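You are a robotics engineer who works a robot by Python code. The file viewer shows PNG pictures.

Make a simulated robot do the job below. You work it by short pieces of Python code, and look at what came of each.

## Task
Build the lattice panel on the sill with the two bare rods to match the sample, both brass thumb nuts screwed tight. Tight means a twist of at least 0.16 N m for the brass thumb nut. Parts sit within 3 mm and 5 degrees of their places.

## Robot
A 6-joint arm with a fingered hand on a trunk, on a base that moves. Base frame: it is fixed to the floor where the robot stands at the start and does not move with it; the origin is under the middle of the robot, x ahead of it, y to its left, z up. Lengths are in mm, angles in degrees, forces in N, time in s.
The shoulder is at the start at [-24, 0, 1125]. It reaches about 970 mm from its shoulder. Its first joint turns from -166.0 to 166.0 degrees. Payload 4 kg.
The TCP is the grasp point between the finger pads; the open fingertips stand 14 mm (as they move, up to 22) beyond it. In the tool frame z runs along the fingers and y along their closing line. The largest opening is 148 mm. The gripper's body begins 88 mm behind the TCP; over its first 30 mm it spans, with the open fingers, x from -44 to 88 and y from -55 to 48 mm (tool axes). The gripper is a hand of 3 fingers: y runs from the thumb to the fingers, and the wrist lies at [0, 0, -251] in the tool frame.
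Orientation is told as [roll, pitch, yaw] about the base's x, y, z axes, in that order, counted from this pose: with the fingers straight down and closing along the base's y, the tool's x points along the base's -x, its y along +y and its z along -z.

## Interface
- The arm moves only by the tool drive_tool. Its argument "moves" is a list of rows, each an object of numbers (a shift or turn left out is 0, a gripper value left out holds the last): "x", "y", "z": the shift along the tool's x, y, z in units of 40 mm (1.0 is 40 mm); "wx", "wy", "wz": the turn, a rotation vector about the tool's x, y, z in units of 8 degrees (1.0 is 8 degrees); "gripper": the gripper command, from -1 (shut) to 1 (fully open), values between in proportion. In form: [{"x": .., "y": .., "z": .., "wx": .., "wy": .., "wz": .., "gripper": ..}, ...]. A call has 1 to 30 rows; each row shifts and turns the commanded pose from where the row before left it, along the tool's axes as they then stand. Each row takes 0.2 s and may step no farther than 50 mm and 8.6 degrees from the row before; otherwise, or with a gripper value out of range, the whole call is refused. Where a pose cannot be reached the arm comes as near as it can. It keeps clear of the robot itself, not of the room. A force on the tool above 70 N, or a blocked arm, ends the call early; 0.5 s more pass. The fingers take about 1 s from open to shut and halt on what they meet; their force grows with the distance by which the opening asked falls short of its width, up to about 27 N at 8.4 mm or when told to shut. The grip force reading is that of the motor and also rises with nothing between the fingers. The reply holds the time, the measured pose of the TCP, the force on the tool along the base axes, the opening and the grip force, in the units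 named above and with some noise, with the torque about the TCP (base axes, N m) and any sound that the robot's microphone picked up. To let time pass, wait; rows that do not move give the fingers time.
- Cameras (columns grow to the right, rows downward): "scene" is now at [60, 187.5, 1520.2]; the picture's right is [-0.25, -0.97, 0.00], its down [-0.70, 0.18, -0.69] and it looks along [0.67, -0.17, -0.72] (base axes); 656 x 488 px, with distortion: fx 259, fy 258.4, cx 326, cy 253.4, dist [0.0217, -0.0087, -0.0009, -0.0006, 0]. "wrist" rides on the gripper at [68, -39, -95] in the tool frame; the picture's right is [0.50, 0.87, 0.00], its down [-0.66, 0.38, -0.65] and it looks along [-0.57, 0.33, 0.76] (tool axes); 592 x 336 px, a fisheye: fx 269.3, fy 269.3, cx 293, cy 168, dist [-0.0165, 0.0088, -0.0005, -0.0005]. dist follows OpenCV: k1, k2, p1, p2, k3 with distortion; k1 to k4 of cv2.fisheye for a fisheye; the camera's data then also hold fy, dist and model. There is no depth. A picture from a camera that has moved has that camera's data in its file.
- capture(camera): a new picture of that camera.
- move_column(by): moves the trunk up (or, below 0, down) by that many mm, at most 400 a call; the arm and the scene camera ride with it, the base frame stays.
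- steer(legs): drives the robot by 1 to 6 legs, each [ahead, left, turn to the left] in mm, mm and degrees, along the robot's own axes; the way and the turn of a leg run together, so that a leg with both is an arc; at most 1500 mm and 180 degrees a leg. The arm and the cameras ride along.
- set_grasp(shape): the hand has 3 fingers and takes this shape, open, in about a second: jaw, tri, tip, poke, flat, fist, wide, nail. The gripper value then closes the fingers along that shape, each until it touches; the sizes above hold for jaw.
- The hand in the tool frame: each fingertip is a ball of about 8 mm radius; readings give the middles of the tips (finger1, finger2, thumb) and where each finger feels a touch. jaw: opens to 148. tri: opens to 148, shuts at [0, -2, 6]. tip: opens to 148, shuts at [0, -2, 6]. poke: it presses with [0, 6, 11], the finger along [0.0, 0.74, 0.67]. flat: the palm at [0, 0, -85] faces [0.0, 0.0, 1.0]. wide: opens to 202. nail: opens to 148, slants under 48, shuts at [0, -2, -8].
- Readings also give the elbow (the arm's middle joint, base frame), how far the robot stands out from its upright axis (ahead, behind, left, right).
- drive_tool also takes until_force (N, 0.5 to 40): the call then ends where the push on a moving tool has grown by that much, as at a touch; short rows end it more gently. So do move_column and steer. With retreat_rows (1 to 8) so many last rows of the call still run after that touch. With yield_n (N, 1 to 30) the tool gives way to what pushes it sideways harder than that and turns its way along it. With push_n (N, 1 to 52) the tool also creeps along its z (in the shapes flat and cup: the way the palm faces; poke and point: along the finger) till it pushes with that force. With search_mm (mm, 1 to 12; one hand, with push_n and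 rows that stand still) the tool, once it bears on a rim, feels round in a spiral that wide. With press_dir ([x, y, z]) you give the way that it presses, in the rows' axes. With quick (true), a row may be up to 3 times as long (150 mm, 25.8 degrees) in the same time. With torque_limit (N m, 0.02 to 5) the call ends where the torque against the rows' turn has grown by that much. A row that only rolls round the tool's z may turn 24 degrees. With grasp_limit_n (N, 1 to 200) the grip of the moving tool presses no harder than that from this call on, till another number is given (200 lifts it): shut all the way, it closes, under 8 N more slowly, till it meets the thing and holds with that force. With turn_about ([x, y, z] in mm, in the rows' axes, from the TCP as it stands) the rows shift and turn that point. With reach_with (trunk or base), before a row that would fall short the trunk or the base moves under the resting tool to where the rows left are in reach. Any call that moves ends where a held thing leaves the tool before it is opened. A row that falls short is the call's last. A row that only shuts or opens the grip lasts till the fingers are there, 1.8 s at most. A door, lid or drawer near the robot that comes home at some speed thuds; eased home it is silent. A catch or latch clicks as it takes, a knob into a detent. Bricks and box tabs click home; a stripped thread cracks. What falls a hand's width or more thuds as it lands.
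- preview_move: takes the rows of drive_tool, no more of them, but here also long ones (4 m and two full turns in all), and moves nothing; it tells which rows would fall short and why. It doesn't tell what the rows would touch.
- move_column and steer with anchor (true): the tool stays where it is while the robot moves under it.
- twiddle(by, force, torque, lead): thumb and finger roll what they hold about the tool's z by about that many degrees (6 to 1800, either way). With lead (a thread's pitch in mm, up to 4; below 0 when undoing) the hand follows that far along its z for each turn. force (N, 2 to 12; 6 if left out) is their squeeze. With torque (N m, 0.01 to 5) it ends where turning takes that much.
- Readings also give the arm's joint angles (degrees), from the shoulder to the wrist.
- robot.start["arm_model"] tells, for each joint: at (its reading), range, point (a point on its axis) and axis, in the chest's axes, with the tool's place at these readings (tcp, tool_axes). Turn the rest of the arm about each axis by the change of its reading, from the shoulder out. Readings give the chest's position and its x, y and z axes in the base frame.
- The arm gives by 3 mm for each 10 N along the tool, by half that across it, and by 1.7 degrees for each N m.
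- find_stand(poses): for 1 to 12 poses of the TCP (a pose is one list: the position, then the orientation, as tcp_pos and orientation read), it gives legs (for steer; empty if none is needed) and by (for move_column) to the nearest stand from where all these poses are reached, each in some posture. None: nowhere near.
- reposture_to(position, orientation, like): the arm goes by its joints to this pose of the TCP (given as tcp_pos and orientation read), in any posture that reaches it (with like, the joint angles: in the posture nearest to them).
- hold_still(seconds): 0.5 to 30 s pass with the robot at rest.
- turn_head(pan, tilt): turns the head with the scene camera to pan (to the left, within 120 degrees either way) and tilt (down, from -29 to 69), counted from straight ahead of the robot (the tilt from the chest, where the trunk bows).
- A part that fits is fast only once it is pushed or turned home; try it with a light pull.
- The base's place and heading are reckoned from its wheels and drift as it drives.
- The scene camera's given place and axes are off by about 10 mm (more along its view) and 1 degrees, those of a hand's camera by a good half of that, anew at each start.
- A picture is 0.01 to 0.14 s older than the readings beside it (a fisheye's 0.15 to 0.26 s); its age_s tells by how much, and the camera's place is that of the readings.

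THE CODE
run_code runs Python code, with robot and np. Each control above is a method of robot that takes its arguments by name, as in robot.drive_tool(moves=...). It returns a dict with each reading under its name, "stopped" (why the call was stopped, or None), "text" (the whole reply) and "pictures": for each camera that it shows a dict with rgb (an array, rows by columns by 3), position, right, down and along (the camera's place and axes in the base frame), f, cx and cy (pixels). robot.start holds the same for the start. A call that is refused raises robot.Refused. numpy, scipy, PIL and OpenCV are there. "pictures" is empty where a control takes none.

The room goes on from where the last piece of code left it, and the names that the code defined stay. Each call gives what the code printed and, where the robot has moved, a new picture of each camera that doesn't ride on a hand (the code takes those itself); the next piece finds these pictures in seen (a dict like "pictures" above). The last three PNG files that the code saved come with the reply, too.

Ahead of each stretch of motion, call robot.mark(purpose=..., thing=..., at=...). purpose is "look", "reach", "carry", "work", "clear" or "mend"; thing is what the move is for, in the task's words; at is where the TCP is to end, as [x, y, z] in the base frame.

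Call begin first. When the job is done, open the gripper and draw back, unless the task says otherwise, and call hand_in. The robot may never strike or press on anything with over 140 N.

Request:
begin()

```text
The code runs in /workdir/runs/start0.
t: 0.0
tcp_pos: [312.7, -148.7, 1254.6]
orientation: [0.0, 0.1, 0.0]
wrist_force: [0.2, 0.4, 0.4]
torque: [0.03, 0.03, 0.0]
finger_gap: 147.9
finger_force: 0.2
shape: jaw
fingertips: [[71.0, 40.8, 6.0], [-70.9, 41.1, 6.4], [-0.2, -81.7, 6.4]]
joint angles: [27.6, -9.6, 0.0, 98.3, 3.5, 84.5, -117.7]
elbow: [1.3, 12.1, 1501.1]
trunk travel left (down, up): [-275.0, 42.0]
robot x, y, heading: [-0.8, 0.5, 0.0]
stands out: [395.0, 278.0, 351.0, 260.0]
chest position: [-53.7, 0.3, 1128.8]
chest axes: [[0.9912, 0.0, -0.1322], [0.0, 1.0, 0.0], [0.1322, 0.0, 0.9912]]
head pan, tilt: [-14.3, 46.4]
at 0 s; pictures: scene
```

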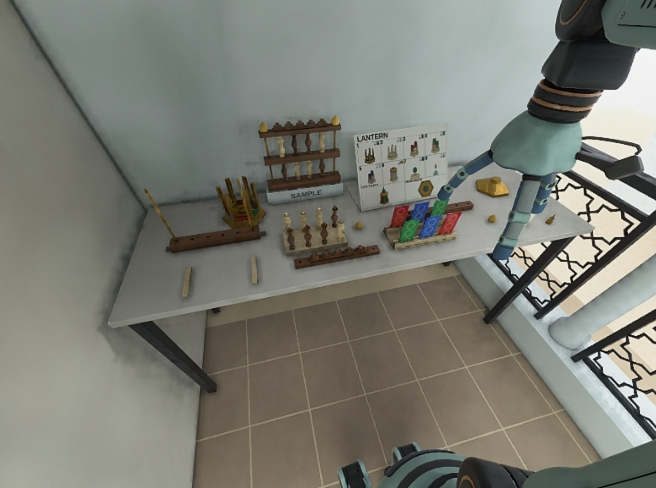

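```python
import numpy as np, cv2
from PIL import Image
print(robot.start.keys())
for k,v in robot.start.items():
    if k not in('pictures','text'): print(k,v)
p=robot.start['pictures']['scene']
print({k:v for k,v in p.items() if k!='rgb'})
im=p['rgb']
def crop(im,x0,y0,x1,y1,s,name):
    c=im[y0:y1,x0:x1]
    c=cv2.resize(c,None,fx=s,fy=s,interpolation=cv2.INTER_CUBIC)
    Image.fromarray(c).save(name)
crop(im,130,100,400,310,5,'a.png')
crop(im,340,100,610,310,5,'b.png')
```

```text
dict_keys(['stopped', 'text', 't', 'tcp_pos', 'orientation', 'wrist_force', 'torque', 'finger_gap', 'finger_force', 'shape', 'fingertips', 'joint angles', 'elbow', 'trunk travel left (down, up)', 'robot x, y, heading', 'stands out', 'chest position', 'chest axes', 'head pan, tilt', 'pictures', 'arm_model'])
stopped None
t 0.0
tcp_pos [312.7, -148.7, 1254.6]
orientation [0.0, 0.1, 0.0]
wrist_force [0.2, 0.4, 0.4]
torque [0.03, 0.03, 0.0]
finger_gap 147.9
finger_force 0.2
shape jaw
fingertips [[71.0, 40.8, 6.0], [-70.9, 41.1, 6.4], [-0.2, -81.7, 6.4]]
joint angles [27.6, -9.6, 0.0, 98.3, 3.5, 84.5, -117.7]
elbow [1.3, 12.1, 1501.1]
trunk travel left (down, up) [-275.0, 42.0]
robot x, y, heading [-0.8, 0.5, 0.0]
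stands out [395.0, 278.0, 351.0, 260.0]
chest position [-53.7, 0.3, 1128.8]
chest axes [[0.9912, 0.0, -0.1322], [0.0, 1.0, 0.0], [0.1322, 0.0, 0.9912]]
head pan, tilt [-14.3, 46.4]
arm_model {'at': [27.6, -9.61, 0.0, 98.32, 3.53, 84.54, -117.74], 'range': [[-164.0, 164.0], [-84.0, 118.0], [0.0, 0.0], [2.0, 147.0], [-164.0, 164.0], [-115.0, 115.0], [-172.0, 172.0]], 'point': [[30.0, 0.0, -167.5], [30.0, 0.0, 0.0], [13.4, 8.7, 110.7], [7.8, 11.6, 375.5], [105.0, -39.2, 416.0], [313.2, -148.1, 421.3], [322.5, -148.1, 351.9]], 'axis': [[0.0, 0.0, -1.0], [0.4633, 0.8862, 0.0], [0.0, 0.0, 0.0], [0.4633, 0.8862, 0.0], [0.886, -0.4632, 0.0226], [0.4612, 0.8852, 0.0616], [0.1326, -0.0001, -0.9912]], 'slides': [False, False, False, False, False, False, False], 'tcp': [346.5, -148.1, 172.8], 'tool_axes': [[-0.9912, -0.0001, -0.1326], [-0.0001, 1.0, -0.0001], [0.1326, -0.0001, -0.9912]]}
{'position': array([  60. ,  187.5, 1520.2]), 'right': array([-0.2476, -0.9689,  0.    ]), 'down': array([-0.7015,  0.1793, -0.6898]), 'along': array([ 0.6683, -0.1708, -0.724 ]), 'f': 259.0, 'cx': 326.0, 'cy': 253.4, 'fy': 258.4, 'dist': array([ 0.0217, -0.0087, -0.0009, -0.0006,  0.    ]), 'model': 'radial', 'age_s': 0.021}
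at 0 s; pictures: a.png, b.png
```

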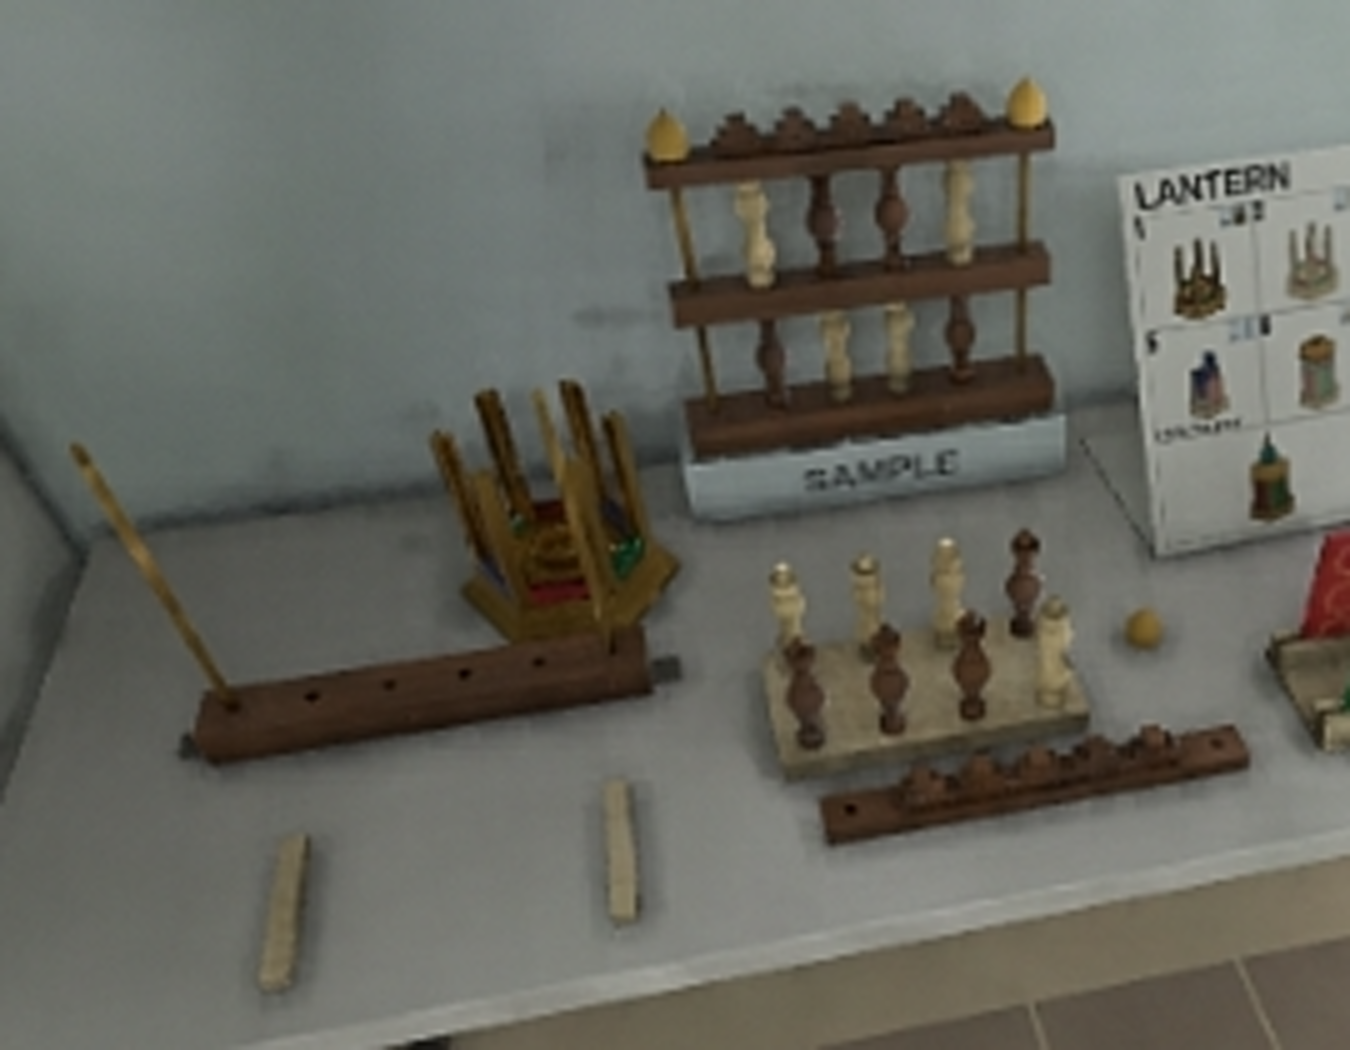

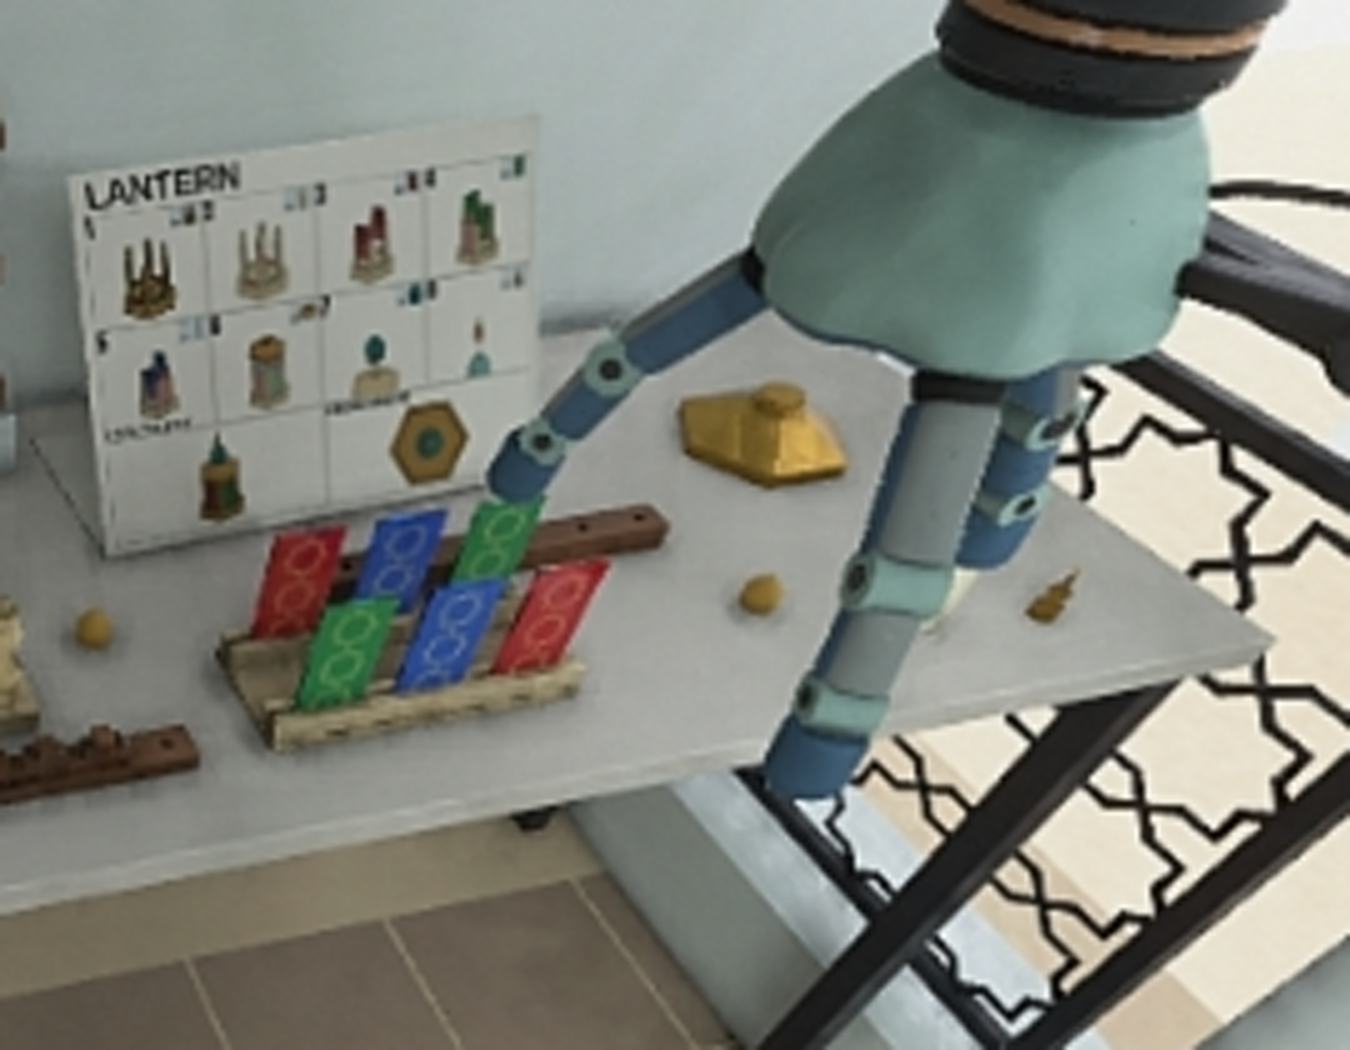

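```python
from scipy.spatial.transform import Rotation as Rot
import time, pickle
def cap(cam,n=1):
    ims=[];
    for i in range(n):
        r=robot.capture(camera=cam); p=r['pictures'][cam]; ims.append(p['rgb'].astype(np.float32))
    p=dict(p); p['f32']=np.mean(ims,0); p['rgb']=np.clip(p['f32']+.5,0,255).astype(np.uint8); p['r']={k:v for k,v in r.items() if k not in('pictures',)}
    return p
def K(p): return np.array([[p['f'],0,p['cx']],[0,p.get('fy',p['f']),p['cy']],[0,0,1.]])
def Rc(p):
    M=np.array([p['right'],p['down'],p['along']],float).T
    u,s,vt=np.linalg.svd(M); return u@vt
def ray(p,uv):
    uv=np.array(uv,float).reshape(-1,1,2)
    if 'fish' in p['model']: n=cv2.fisheye.undistortPoints(uv,K(p),np.array(p['dist'],float)[:4])
    else: n=cv2.undistortPoints(uv,K(p),np.array(p['dist'],float))
    n=n.reshape(-1,2); d=np.c_[n,np.ones(len(n))]@Rc(p).T
    return d/np.linalg.norm(d,axis=1)[:,None]
def proj(p,X):
    X=np.array(X,float).reshape(-1,3); c=(X-p['position'])@Rc(p)
    if 'fish' in p['model']:
        r=np.hypot(c[:,0],c[:,1]); th=np.arctan2(r,c[:,2]); k=p['dist']
        td=th*(1+k[0]*th**2+k[1]*th**4+k[2]*th**6+k[3]*th**8)
        s=td/np.maximum(r,1e-9)
        return np.c_[p['f']*c[:,0]*s+p['cx'],p.get('fy',p['f'])*c[:,1]*s+p['cy']]
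    uv,_=cv2.projectPoints(c.reshape(-1,1,3),np.zeros(3),np.zeros(3),K(p),np.array(p['dist'],float))
    return uv.reshape(-1,2)
def onz(p,uv,z):
    d=ray(p,uv); t=(z-p['position'][2])/d[:,2]; return p['position']+d*t[:,None]
s0=cap('scene',8); w0=cap('wrist',4)
print({k:v for k,v in w0.items() if k not in('rgb','f32')})
crop(s0['rgb'],130,100,400,310,5,'a.png')
crop(w0['rgb'],0,0,592,336,2,'b.png')
# floor points: table feet
print(onz(s0,[(212,390),(487,321),(217,311),(446,264)],0))
for z in(700,750,800,850,900): print(z,onz(s0,[(108,324),(594,227),(148,208)],z).round())
```

```text
{'position': array([ 244.6, -186.5, 1349.4]), 'right': array([-4.994e-01,  8.664e-01,  8.000e-04]), 'down': array([0.6545, 0.3768, 0.6555]), 'along': array([ 0.5676,  0.3279, -0.7552]), 'f': 269.3, 'cx': 293.0, 'cy': 168.0, 'fy': 269.3, 'dist': array([-0.0165,  0.0088, -0.0005, -0.0005]), 'model': 'fisheye', 'age_s': 0.253, 'r': {'stopped': None, 'text': 'taken', 'taken': ''}}
[[  631.24452427   672.05863383     0.        ]
 [  619.93470315 -1028.2790306      0.        ]
 [ 1127.87019476   663.71747639     0.        ]
 [ 1121.14229419 -1046.7348531      0.        ]]
700 [[  676.   803.   700.]
 [  667. -1290.   700.]
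 [ 1361.   808.   700.]]
750 [[  639.   765.   750.]
 [  630. -1200.   750.]
 [ 1282.   770.   750.]]
800 [[  601.   728.   800.]
 [  593. -1110.   800.]
 [ 1202.   732.   800.]]
850 [[  564.   690.   850.]
 [  556. -1020.   850.]
 [ 1123.   695.   850.]]
900 [[ 526.  653.  900.]
 [ 519. -930.  900.]
 [1044.  657.  900.]]
at 0 s; pictures: a.png, b.png
```

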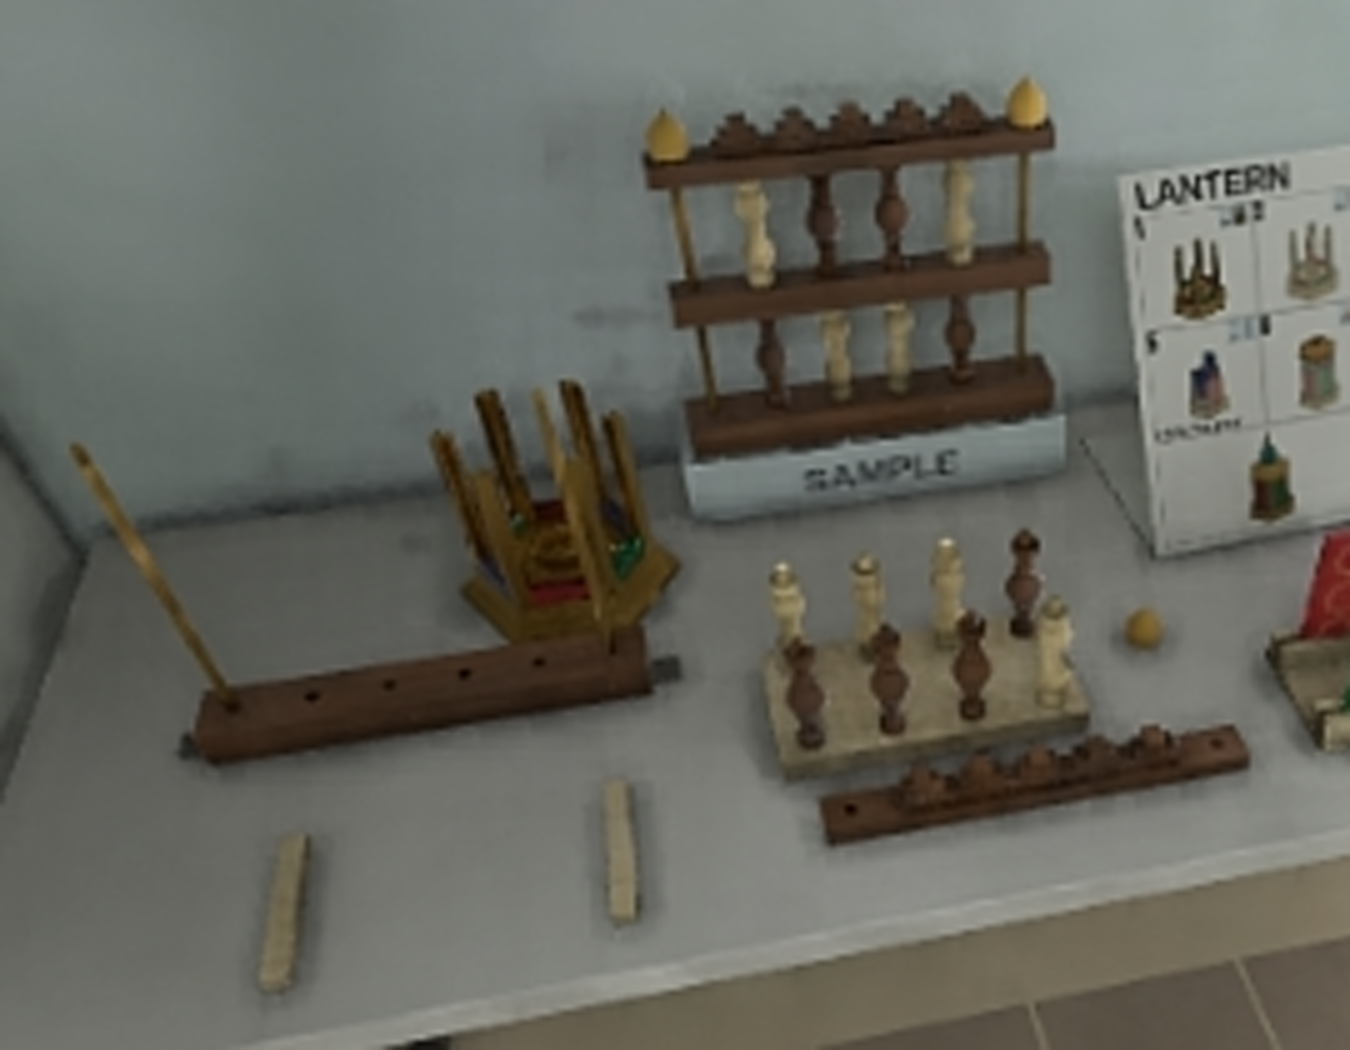

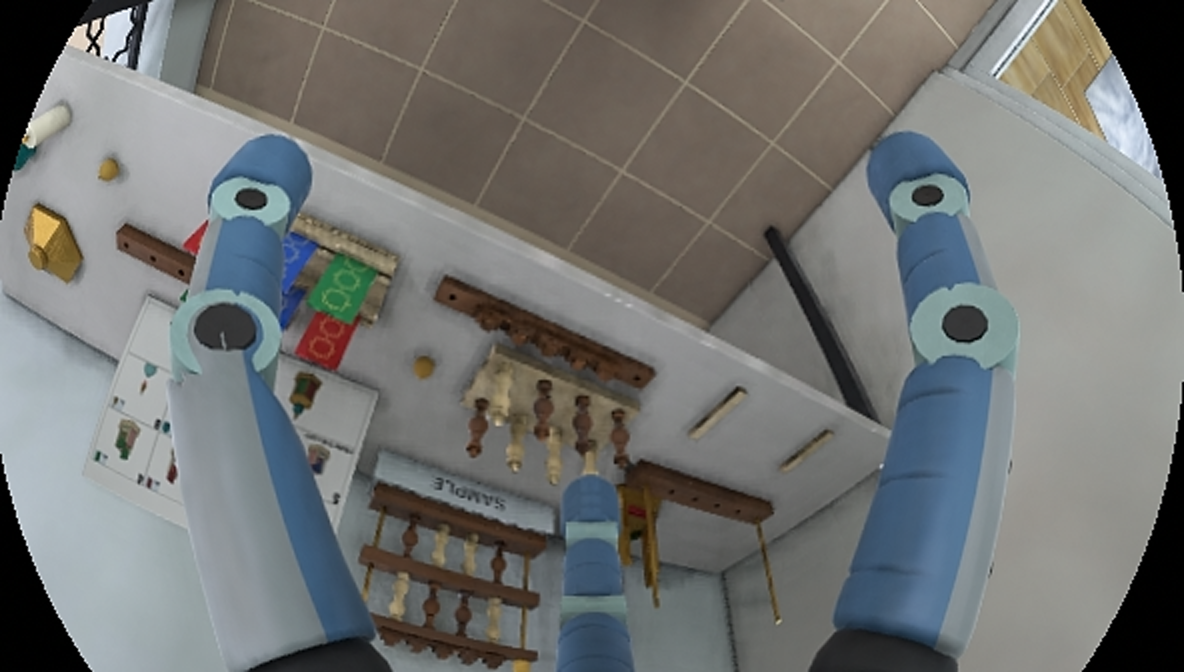

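```python
def tri(obs):
    A=np.zeros((3,3));b=np.zeros(3)
    for p,uv in obs:
        d=ray(p,uv)[0];M=np.eye(3)-np.outer(d,d);A+=M;b+=M@p['position']
    X=np.linalg.solve(A,b)
    return X,[np.round(proj(p,X)[0]-np.array(uv),1).tolist() for p,uv in obs]
def uc(u,v,x0,y0,s): return (x0+(u+.5)/s-.5,y0+(v+.5)/s-.5)
A=lambda u,v:uc(u,v,130,100,5); B=lambda u,v:uc(u,v,340,100,5); W=lambda u,v:uc(u,v,0,0,2)
for n,a,b in [('nut1',A(1143,628),W(424,367)),('nut2',B(760,594),W(108,168)),('toph1',A(851,809),W(637,376)),('toph2',A(1217,744),W(452,296)),
  ('rodtop',A(78,448),W(778,622)),('rodbase',A(232,706),W(759,519)),('stick',A(622,915),W(742,391)),('stick2',A(275,983),W(830,434)),('lid',B(780,395),W(37,258)),('samplenut',A(665,135),W(521,669))]:
    X,e=tri([(s0,a),(w0,b)]);print(n,X.round(1),e)
crop(w0['rgb'],160,110,420,336,5,'b.png')
```

```text
nut1 [ 784.3 -130.3  851.8] [[0.4, 1.9], [-0.9, 2.7]]
nut2 [ 653.  -616.3  890.9] [[1.0, 1.8], [-0.6, 3.1]]
toph1 [656.  126.6 848.8] [[0.5, 1.9], [-0.7, 2.4]]
toph2 [ 646.6 -138.2  856.7] [[0.5, 1.6], [-0.7, 2.5]]
rodtop [ 857.3  547.4 1076.8] [[0.4, 1.8], [-0.5, 1.4]]
rodbase [852.6 543.6 864.2] [[0.4, 1.6], [-0.5, 1.4]]
stick [617.  287.7 833.3] [[0.4, 1.5], [-0.5, 1.7]]
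stick2 [619.9 501.6 833. ] [[0.2, 0.8], [-0.2, 0.8]]
lid [ 869.1 -791.5  906.2] [[-0.1, 2.4], [-1.5, 3.0]]
samplenut [1075.5  167.5 1144.2] [[-0.1, 2.3], [-0.9, 2.0]]
at 0 s; pictures: b.png
```

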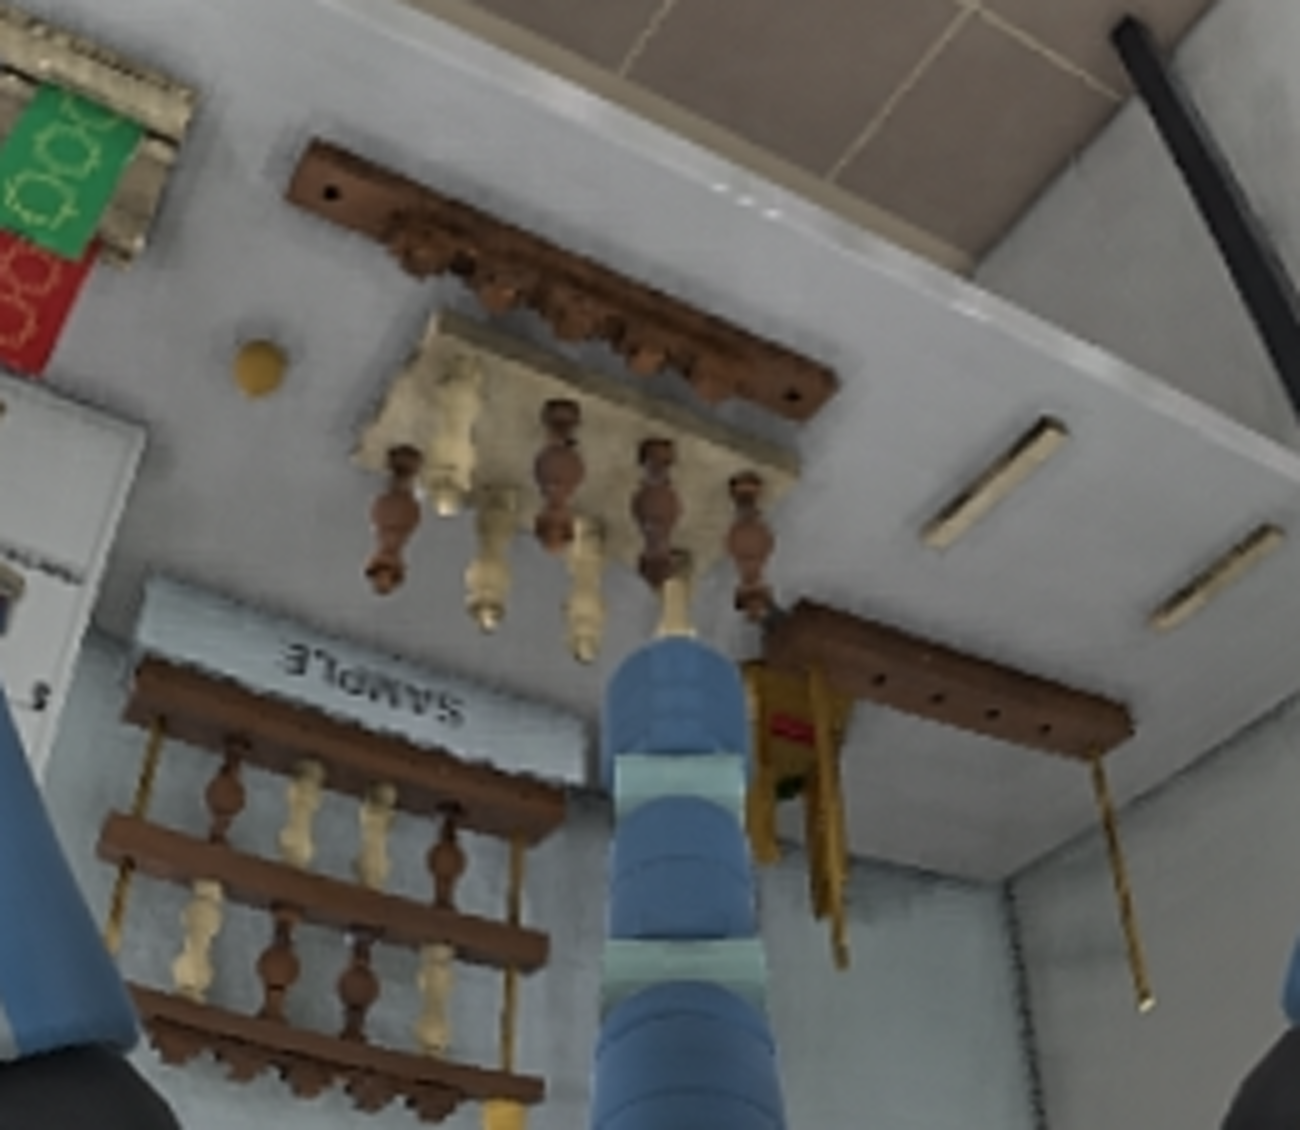

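```python
def short(r):
    return {k:r.get(k) for k in ('stopped','t','tcp_pos','orientation','wrist_force','torque','finger_gap','finger_force')}
print(robot.find_stand(poses=[[852,545,1110,0,0,-30],[852,280,1110,0,0,-30],[852,490,930,0,0,-30],[700,-80,900,0,0,-30],[780,-80,960,0,0,-30],[650,0,840,0,0,-90]]))
robot.mark(purpose='look',thing='table and the room for the base',at=[312.7,-148.7,1254.6])
r=robot.turn_head(pan=-22,tilt=60); print(r['text'])
s1=cap('scene',4)
crop(s1['rgb'],0,0,656,488,2,'a.png')
```

```text
{'stopped': None, 'text': 'legs: [[450.0, 225.0, 0.0]]\nby: 0.0', 'legs': [[450.0, 225.0, 0.0]], 'by': 0.0, 'pictures': {}}
t: 1.2
tcp_pos: [312.7, -148.7, 1254.6]
orientation: [0.0, 0.1, 0.0]
wrist_force: [-0.2, -0.4, 0.1]
torque: [-0.02, 0.0, -0.02]
finger_gap: 147.9
finger_force: 0.1
shape: jaw
fingertips: [[71.0, 40.8, 6.0], [-70.9, 41.1, 6.4], [-0.2, -81.7, 6.4]]
joint angles: [27.6, -9.6, 0.0, 98.3, 3.5, 84.5, -117.7]
elbow: [1.3, 12.1, 1501.1]
trunk travel left (down, up): [-275.0, 42.0]
robot x, y, heading: [-0.8, 0.5, 0.0]
stands out: [395.0, 278.0, 351.0, 260.0]
chest position: [-53.6, 0.3, 1128.8]
chest axes: [[0.9912, 0.0, -0.1322], [0.0, 1.0, 0.0], [0.1322, 0.0, 0.9912]]
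head pan, tilt: [-22.1, 60.1]
at 1 s; pictures: scene, a.png
```

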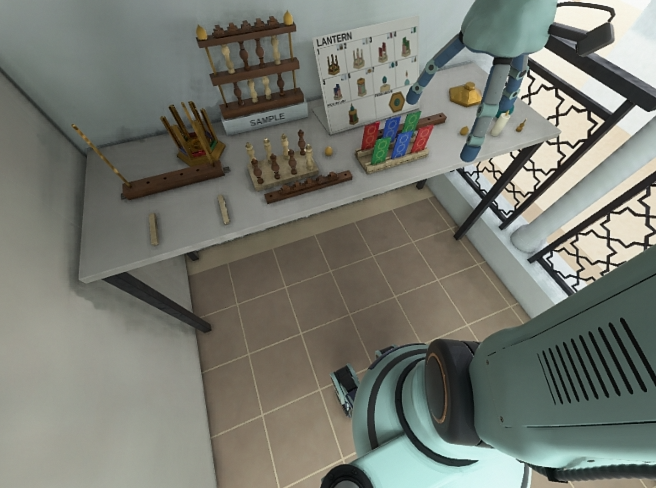

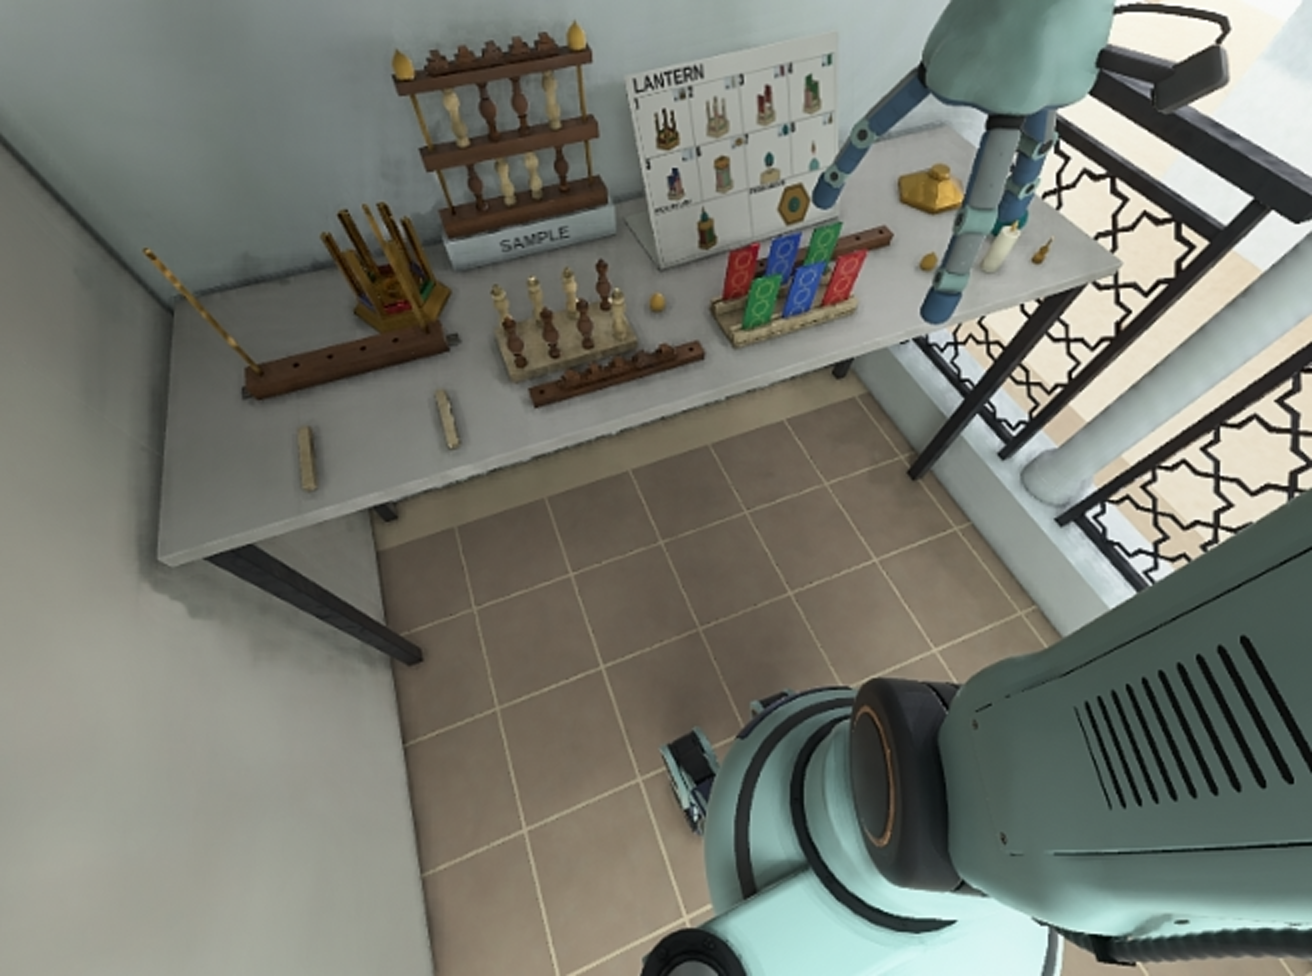

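```python
for z in (700,830,950): print(z,onz(s1,[W(820,688),W(740,735),W(706,850)],z).round())
print('wheel',onz(s1,[W(690,730),W(660,750)],100).round())
print('wall',onz(s1,[W(430,970),W(395,660),W(377,550)],0).round())
print('table',onz(s1,[W(160,556),W(1118,258),W(176,298)],830).round())
AM=robot.start['arm_model']
def fk_chest(q):
    R=np.eye(3);t=np.zeros(3); pts=[]
    for i in range(7):
        a=np.array(AM['axis'][i],float);p=np.array(AM['point'][i],float)
        pts.append(R@p+t)
        if np.linalg.norm(a)<.5: continue
        Ri=Rot.from_rotvec(a/np.linalg.norm(a)*np.radians(q[i]-AM['at'][i])).as_matrix()
        t=R@(p-Ri@p)+t; R=R@Ri
    return R@np.array(AM['tcp'])+t, R@np.array(AM['tool_axes']).T, pts
R0=np.diag([-1.,1,-1])
def ori2R(o): return Rot.from_euler('xyz',o,degrees=True).as_matrix()@R0
def R2ori(R): return Rot.from_matrix(R@R0.T).as_euler('xyz',degrees=True)
from scipy.optimize import least_squares
CA=np.array(robot.start['chest axes']).T; CP=np.array(robot.start['chest position'])
def ik(pos,ori,base=(0,0,0),q0=None):
    Rb=Rot.from_euler('z',base[2],degrees=True).as_matrix()
    P=Rb@CP+np.array([base[0],base[1],0]); C=Rb@CA
    Rt=ori2R(ori)
    idx=[0,1,3,4,5,6]
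    def f(x):
        q=np.zeros(7);q[idx]=x;p,R,_=fk_chest(q)
        return np.r_[(C@p+P-pos),200*Rot.from_matrix(C@R@Rt.T).as_rotvec()]
    x0=np.array([0,20,80,0,80,-90-ori[2]]) if q0 is None else np.array(q0)[idx]
    s=least_squares(f,x0); return s.x.round(0), round(np.linalg.norm(s.fun),1)
for base in [(340,250,0),(380,230,0),(400,200,0)]:
    print(base)
    for pos,ori in [((852,545,1100),(0,0,-30)),((852,280,1100),(0,0,-30)),((852,490,930),(0,0,-30)),((700,-80,900),(0,0,-30)),((780,-80,960),(0,0,-30)),((650,0,840),(0,0,-90)),((784,-130,840),(0,0,-30)),((850,410,1130),(0,0,-90)),((800,-430,840),(0,0,-90))]:
        print('  ',pos,ik(np.array(pos),ori,base))
```

```text
700 [[  88. -105.  700.]
 [  75.   34.  700.]
 [ -30.  136.  700.]]
830 [[ 81. -58. 830.]
 [ 70.  58. 830.]
 [-18. 144. 830.]]
950 [[ 73. -15. 950.]
 [ 65.  80. 950.]
 [ -8. 151. 950.]]
wheel [[158.  34. 100.]
 [144. 120. 100.]]
wall [[ -62.  748.    0.]
 [ 651.  724.    0.]
 [1025.  726.    0.]]
table [[  584.   705.   830.]
 [  585. -1059.   830.]
 [ 1168.   706.   830.]]
(340, 250, 0)
   (852, 545, 1100) (array([-30.,  33.,  64.,  -4.,  77., -29.]), np.float64(0.0))
   (852, 280, 1100) (array([ -3.,  19.,  85.,  -0.,  68., -56.]), np.float64(0.0))
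   (852, 490, 930) (array([-25.,  38.,  83.,  -4.,  52., -33.]), np.float64(0.0))
   (700, -80, 900) (array([  41.,   32.,  103.,    8.,   39., -107.]), np.float64(0.0))
   (780, -80, 960) (array([ 36.,  34.,  87.,   6.,  53., -99.]), np.float64(0.0))
   (650, 0, 840) (array([ 37.,  31., 122.,  12.,  22., -48.]), np.float64(0.0))
   (784, -130, 840) (array([  39.,   50.,   79.,    7.,   46., -104.]), np.float64(0.0))
   (850, 410, 1130) (array([-18.,  22.,  76.,  -2.,  75.,  18.]), np.float64(0.0))
   (800, -430, 840) (array([ 54.,  83.,  12.,   6.,  65., -55.]), np.float64(70.4))
(380, 230, 0)
   (852, 545, 1100) (array([-34.,  28.,  71.,  -4.,  74., -25.]), np.float64(0.0))
   (852, 280, 1100) (array([ -6.,  13.,  94.,  -1.,  65., -54.]), np.float64(0.0))
   (852, 490, 930) (array([-28.,  35.,  90.,  -5.,  49., -29.]), np.float64(0.0))
   (700, -80, 900) (array([  43.,   28.,  112.,    9.,   34., -110.]), np.float64(0.0))
   (780, -80, 960) (array([  37.,   28.,   97.,    6.,   48., -101.]), np.float64(0.0))
   (650, 0, 840) (array([ 38.,  28., 130.,  17.,  17., -54.]), np.float64(0.0))
   (784, -130, 840) (array([  40.,   44.,   91.,    8.,   39., -106.]), np.float64(0.0))
   (850, 410, 1130) (array([-22.,  17.,  84.,  -3.,  72.,  22.]), np.float64(0.0))
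   (800, -430, 840) (array([ 56.,  83.,  12.,   6.,  71., -57.]), np.float64(45.4))
(400, 200, 0)
   (852, 545, 1100) (array([-38.,  29.,  71.,  -5.,  74., -21.]), np.float64(0.0))
   (852, 280, 1100) (array([-10.,  11.,  97.,  -1.,  64., -49.]), np.float64(0.0))
   (852, 490, 930) (array([-32.,  34.,  91.,  -5.,  48., -25.]), np.float64(0.0))
   (700, -80, 900) (array([  41.,   24.,  119.,   10.,   31., -110.]), np.float64(0.0))
   (780, -80, 960) (array([  36.,   24.,  105.,    6.,   45., -100.]), np.float64(0.0))
   (650, 0, 840) (array([ 36.,  26., 136.,  21.,  13., -56.]), np.float64(0.0))
   (784, -130, 840) (array([  39.,   41.,   99.,    8.,   35., -106.]), np.float64(0.0))
   (850, 410, 1130) (array([-26.,  16.,  86.,  -3.,  71.,  27.]), np.float64(0.0))
   (800, -430, 840) (array([ 56.,  83.,  12.,   6.,  76., -57.]), np.float64(22.7))
at 1 s; pictures: none, as the robot has not moved
```

```python
print(onz(s0,[B(642,517),B(585,527),B(345,567)],852).round())
print('nuts',onz(s0,[A(1143,628),B(760,594)],845).round())
print('top',onz(s0,[A(851,809),A(1217,744)],848).round())
print('sill',onz(s0,[A(232,706),A(311,695),A(389,685),A(464,673),A(539,662),A(611,651)],862).round())
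print('spind',onz(s0,[A(811,741),A(892,727),A(972,712),A(1051,699),A(790,660),A(870,650),A(947,640),A(1022,630)],850).round())
print('rack',onz(s0,[B(252,637),B(275,745),B(585,690),B(222,660)],840).round())
print('card',onz(s0,[B(108,556),B(520,480)],830).round())
crop(s1['rgb'],340,90,480,185,9,'a.png')
crop(s1['rgb'],180,0,340,140,8,'b.png')
```

```text
[[ 817. -643.  852.]
 [ 817. -587.  852.]
 [ 817. -362.  852.]]
nuts [[ 803. -136.  845.]
 [ 707. -679.  845.]]
top [[ 666.  127.  848.]
 [ 662. -144.  848.]]
sill [[865. 547. 862.]
 [863. 493. 862.]
 [860. 438. 862.]
 [861. 385. 862.]
 [860. 330. 862.]
 [859. 277. 862.]]
spind [[737. 143. 850.]
 [737.  83. 850.]
 [738.  22. 850.]
 [736. -39. 850.]
 [829. 145. 850.]
 [825.  82. 850.]
 [822.  21. 850.]
 [819. -39. 850.]]
rack [[ 766. -258.  840.]
 [ 649. -224.  840.]
 [ 645. -479.  840.]
 [ 746. -224.  840.]]
card [[ 908. -188.  830.]
 [ 922. -597.  830.]]
at 1 s; pictures: a.png, b.png
```

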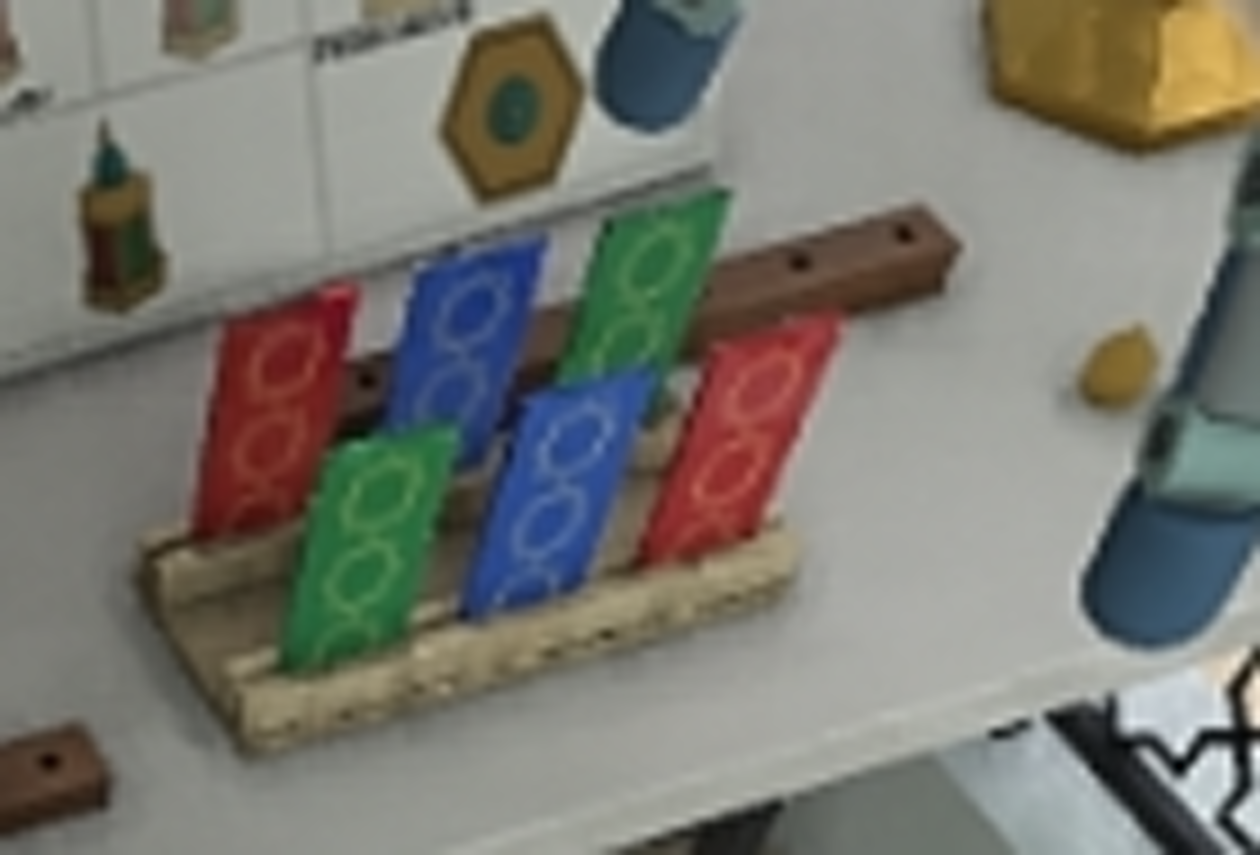

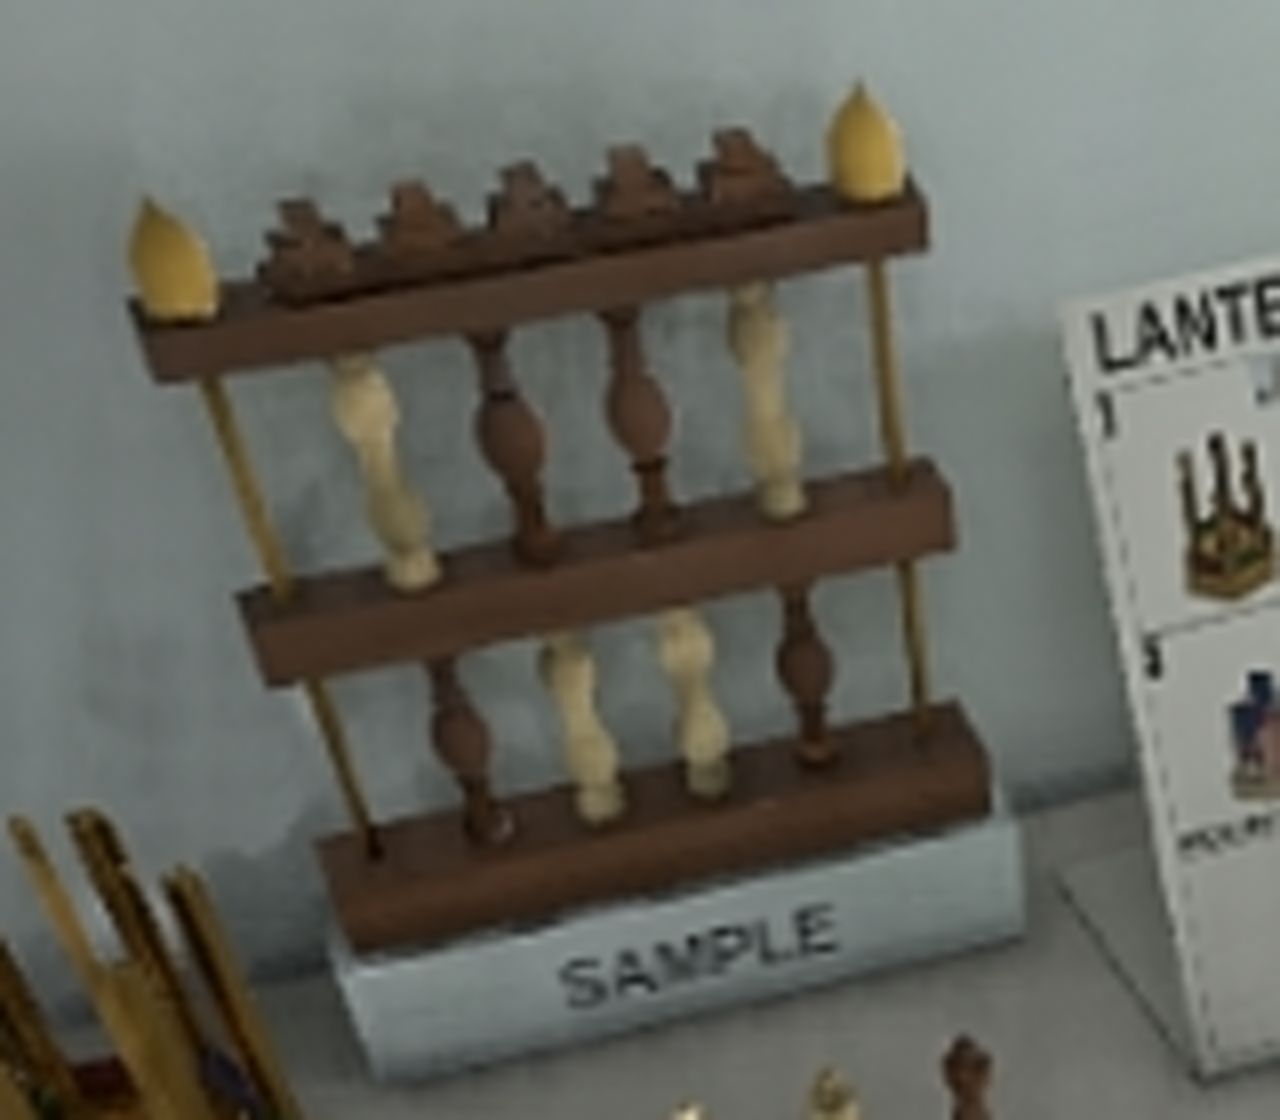

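```python
LAST=robot.start
def upd(r):
    global LAST
    LAST=r; return r
robot.mark(purpose='reach',thing='first dark spindle (drive up to the table)',at=[683,81,1255])
r=upd(robot.steer(legs=[[370,230,0]])); print(r['text'])
PICS=[]
def shot(cam='wrist',n=3,tag=''):
    p=cap(cam,n); p['cam']=cam; p['tag']=tag
    p['tcp']=np.array(LAST['tcp_pos'],float); p['ori']=np.array(LAST['orientation'],float); p['base']=LAST['robot x, y, heading']; p['tips']=np.array(LAST['fingertips']); p['q']=LAST['joint angles']
    p['id']=len(PICS); PICS.append(p); return p
s2=shot('scene',4); w2=shot('wrist',4)
crop(s2['rgb'],0,0,656,488,2,'a.png'); crop(w2['rgb'],0,0,592,336,2,'b.png')
print(robot.preview_move(moves=[{'x':1,'wz':1},{'x':1,'wz':1}]))
```

```text
t: 3.9
tcp_pos: [682.9, 82.4, 1253.9]
orientation: [0.0, -0.1, 0.1]
wrist_force: [0.1, 0.9, 0.1]
torque: [0.03, -0.02, -0.01]
finger_gap: 147.9
finger_force: 0.0
shape: jaw
fingertips: [[71.0, 40.8, 6.0], [-70.9, 41.1, 6.4], [-0.2, -81.7, 6.4]]
joint angles: [27.6, -9.6, 0.0, 98.3, 3.5, 84.6, -117.7]
elbow: [373.2, 240.3, 1498.9]
trunk travel left (down, up): [-275.0, 42.0]
robot x, y, heading: [373.9, 227.5, 0.1]
stands out: [394.0, 279.0, 350.0, 260.0]
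chest position: [317.5, 229.8, 1129.1]
chest axes: [[0.9913, 0.0035, -0.1315], [-0.0034, 1.0, 0.0005], [0.1315, -0.0001, 0.9913]]
head pan, tilt: [-22.1, 60.1]
{'stopped': None, 'text': "would fall short: row 2 (row 2: the arm would meet the robot's body; short by 19.0 mm and 4.0 degrees; no clear posture reaches the last pose from here; it does with the base 0.0 mm ahead and 100.0 to the left; it does with the tool turned by [-14.0, 4.0, 0.0] degrees about the base axes; with reach_with the robot looks for a place from which the rows are in reach)\nfingertips at the last pose, as now bent (base frame): [[548.0, 147.0, 1249.0], [685.0, 109.0, 1249.0], [583.0, 10.0, 1249.0]]", 'would fall short': "row 2 (row 2: the arm would meet the robot's body; short by 19.0 mm and 4.0 degrees; no clear posture reaches the last pose from here; it does with the base 0.0 mm ahead and 100.0 to the left; it does with the tool turned by [-14.0, 4.0, 0.0] degrees about the base axes; with reach_with the robot looks for a place from which the rows are in reach)", 'fingertips at the last pose, as now bent (base frame)': [[548.0, 147.0, 1249.0], [685.0, 109.0, 1249.0], [583.0, 10.0, 1249.0]], 'pictures': {}}
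at 4 s; pictures: scene, a.png, b.png
```

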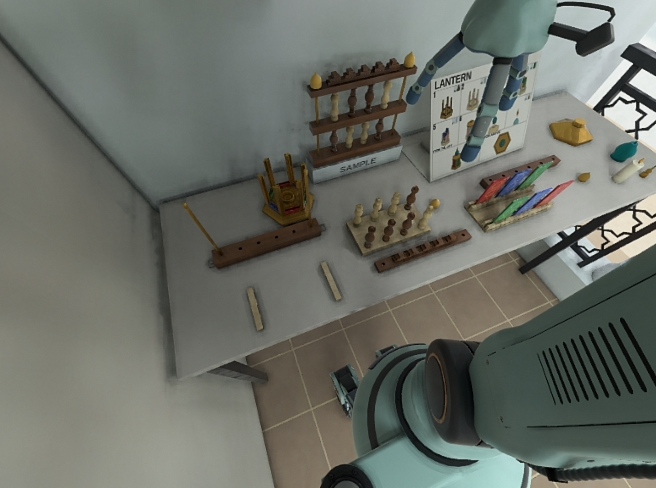

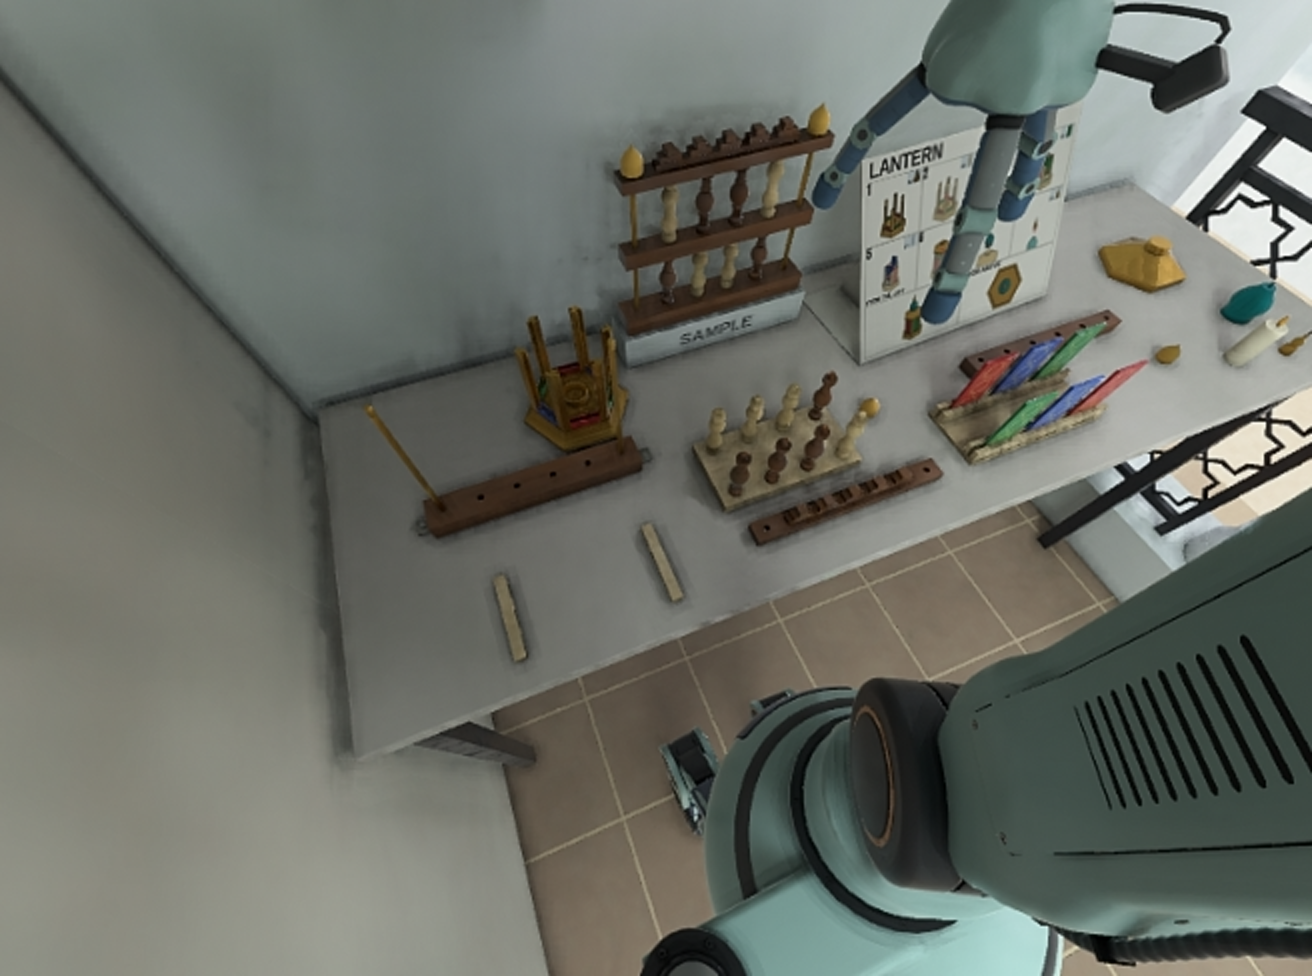

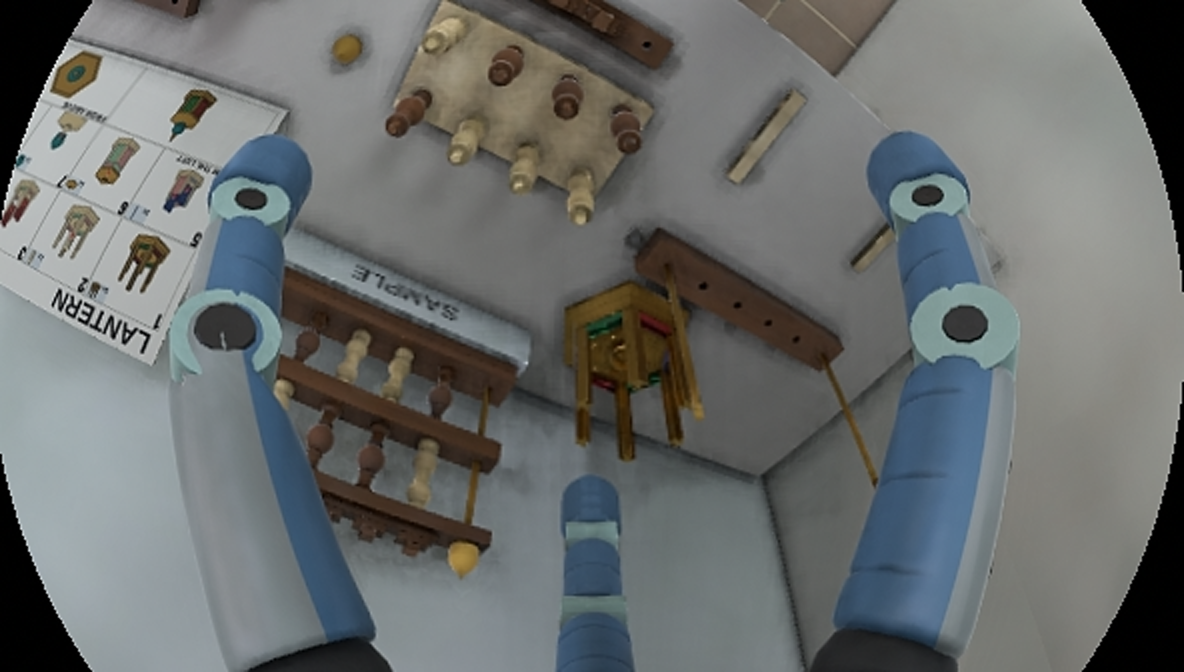

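```python
def zoom(p,x0,y0,x1,y1,s,name,pts=None,gam=1.0,grid=True):
    x0=max(0,int(x0));y0=max(0,int(y0));x1=int(x1);y1=int(y1)
    c=p['f32'][y0:y1,x0:x1]/255.
    c=cv2.resize(c,None,fx=s,fy=s,interpolation=cv2.INTER_CUBIC)
    c=np.ascontiguousarray((np.clip(c,0,1)**gam*255).astype(np.uint8))
    if grid:
        st=10 if s>=5 else 20 if s>=3 else 50
        for u in range((x0//st+1)*st,x1,st):
            X=int((u-x0+.5)*s); cv2.line(c,(X,0),(X,8),(255,255,0),1); cv2.putText(c,str(u),(X-12,20),0,.38,(255,255,0),1)
        for v in range((y0//st+1)*st,y1,st):
            Y=int((v-y0+.5)*s); cv2.line(c,(0,Y),(8,Y),(255,255,0),1); cv2.putText(c,str(v),(10,Y+4),0,.38,(255,255,0),1)
    if pts is not None:
        for u,v in np.array(pts).reshape(-1,2):
            cv2.circle(c,(int(round(((u-x0+.5)*s-.5)*16)),int(round(((v-y0+.5)*s-.5)*16))),24,(0,255,0),-1,cv2.LINE_AA,4)
    if name: Image.fromarray(c).save(name)
    return c
zoom(w2,180,0,345,120,8,'a.png',gam=.7)
zoom(w2,270,100,450,250,7,'b.png',gam=.7)
zoom(s2,170,140,340,280,8,'c.png',gam=.7)
```

```text
at 4 s; pictures: a.png, b.png, c.png
```

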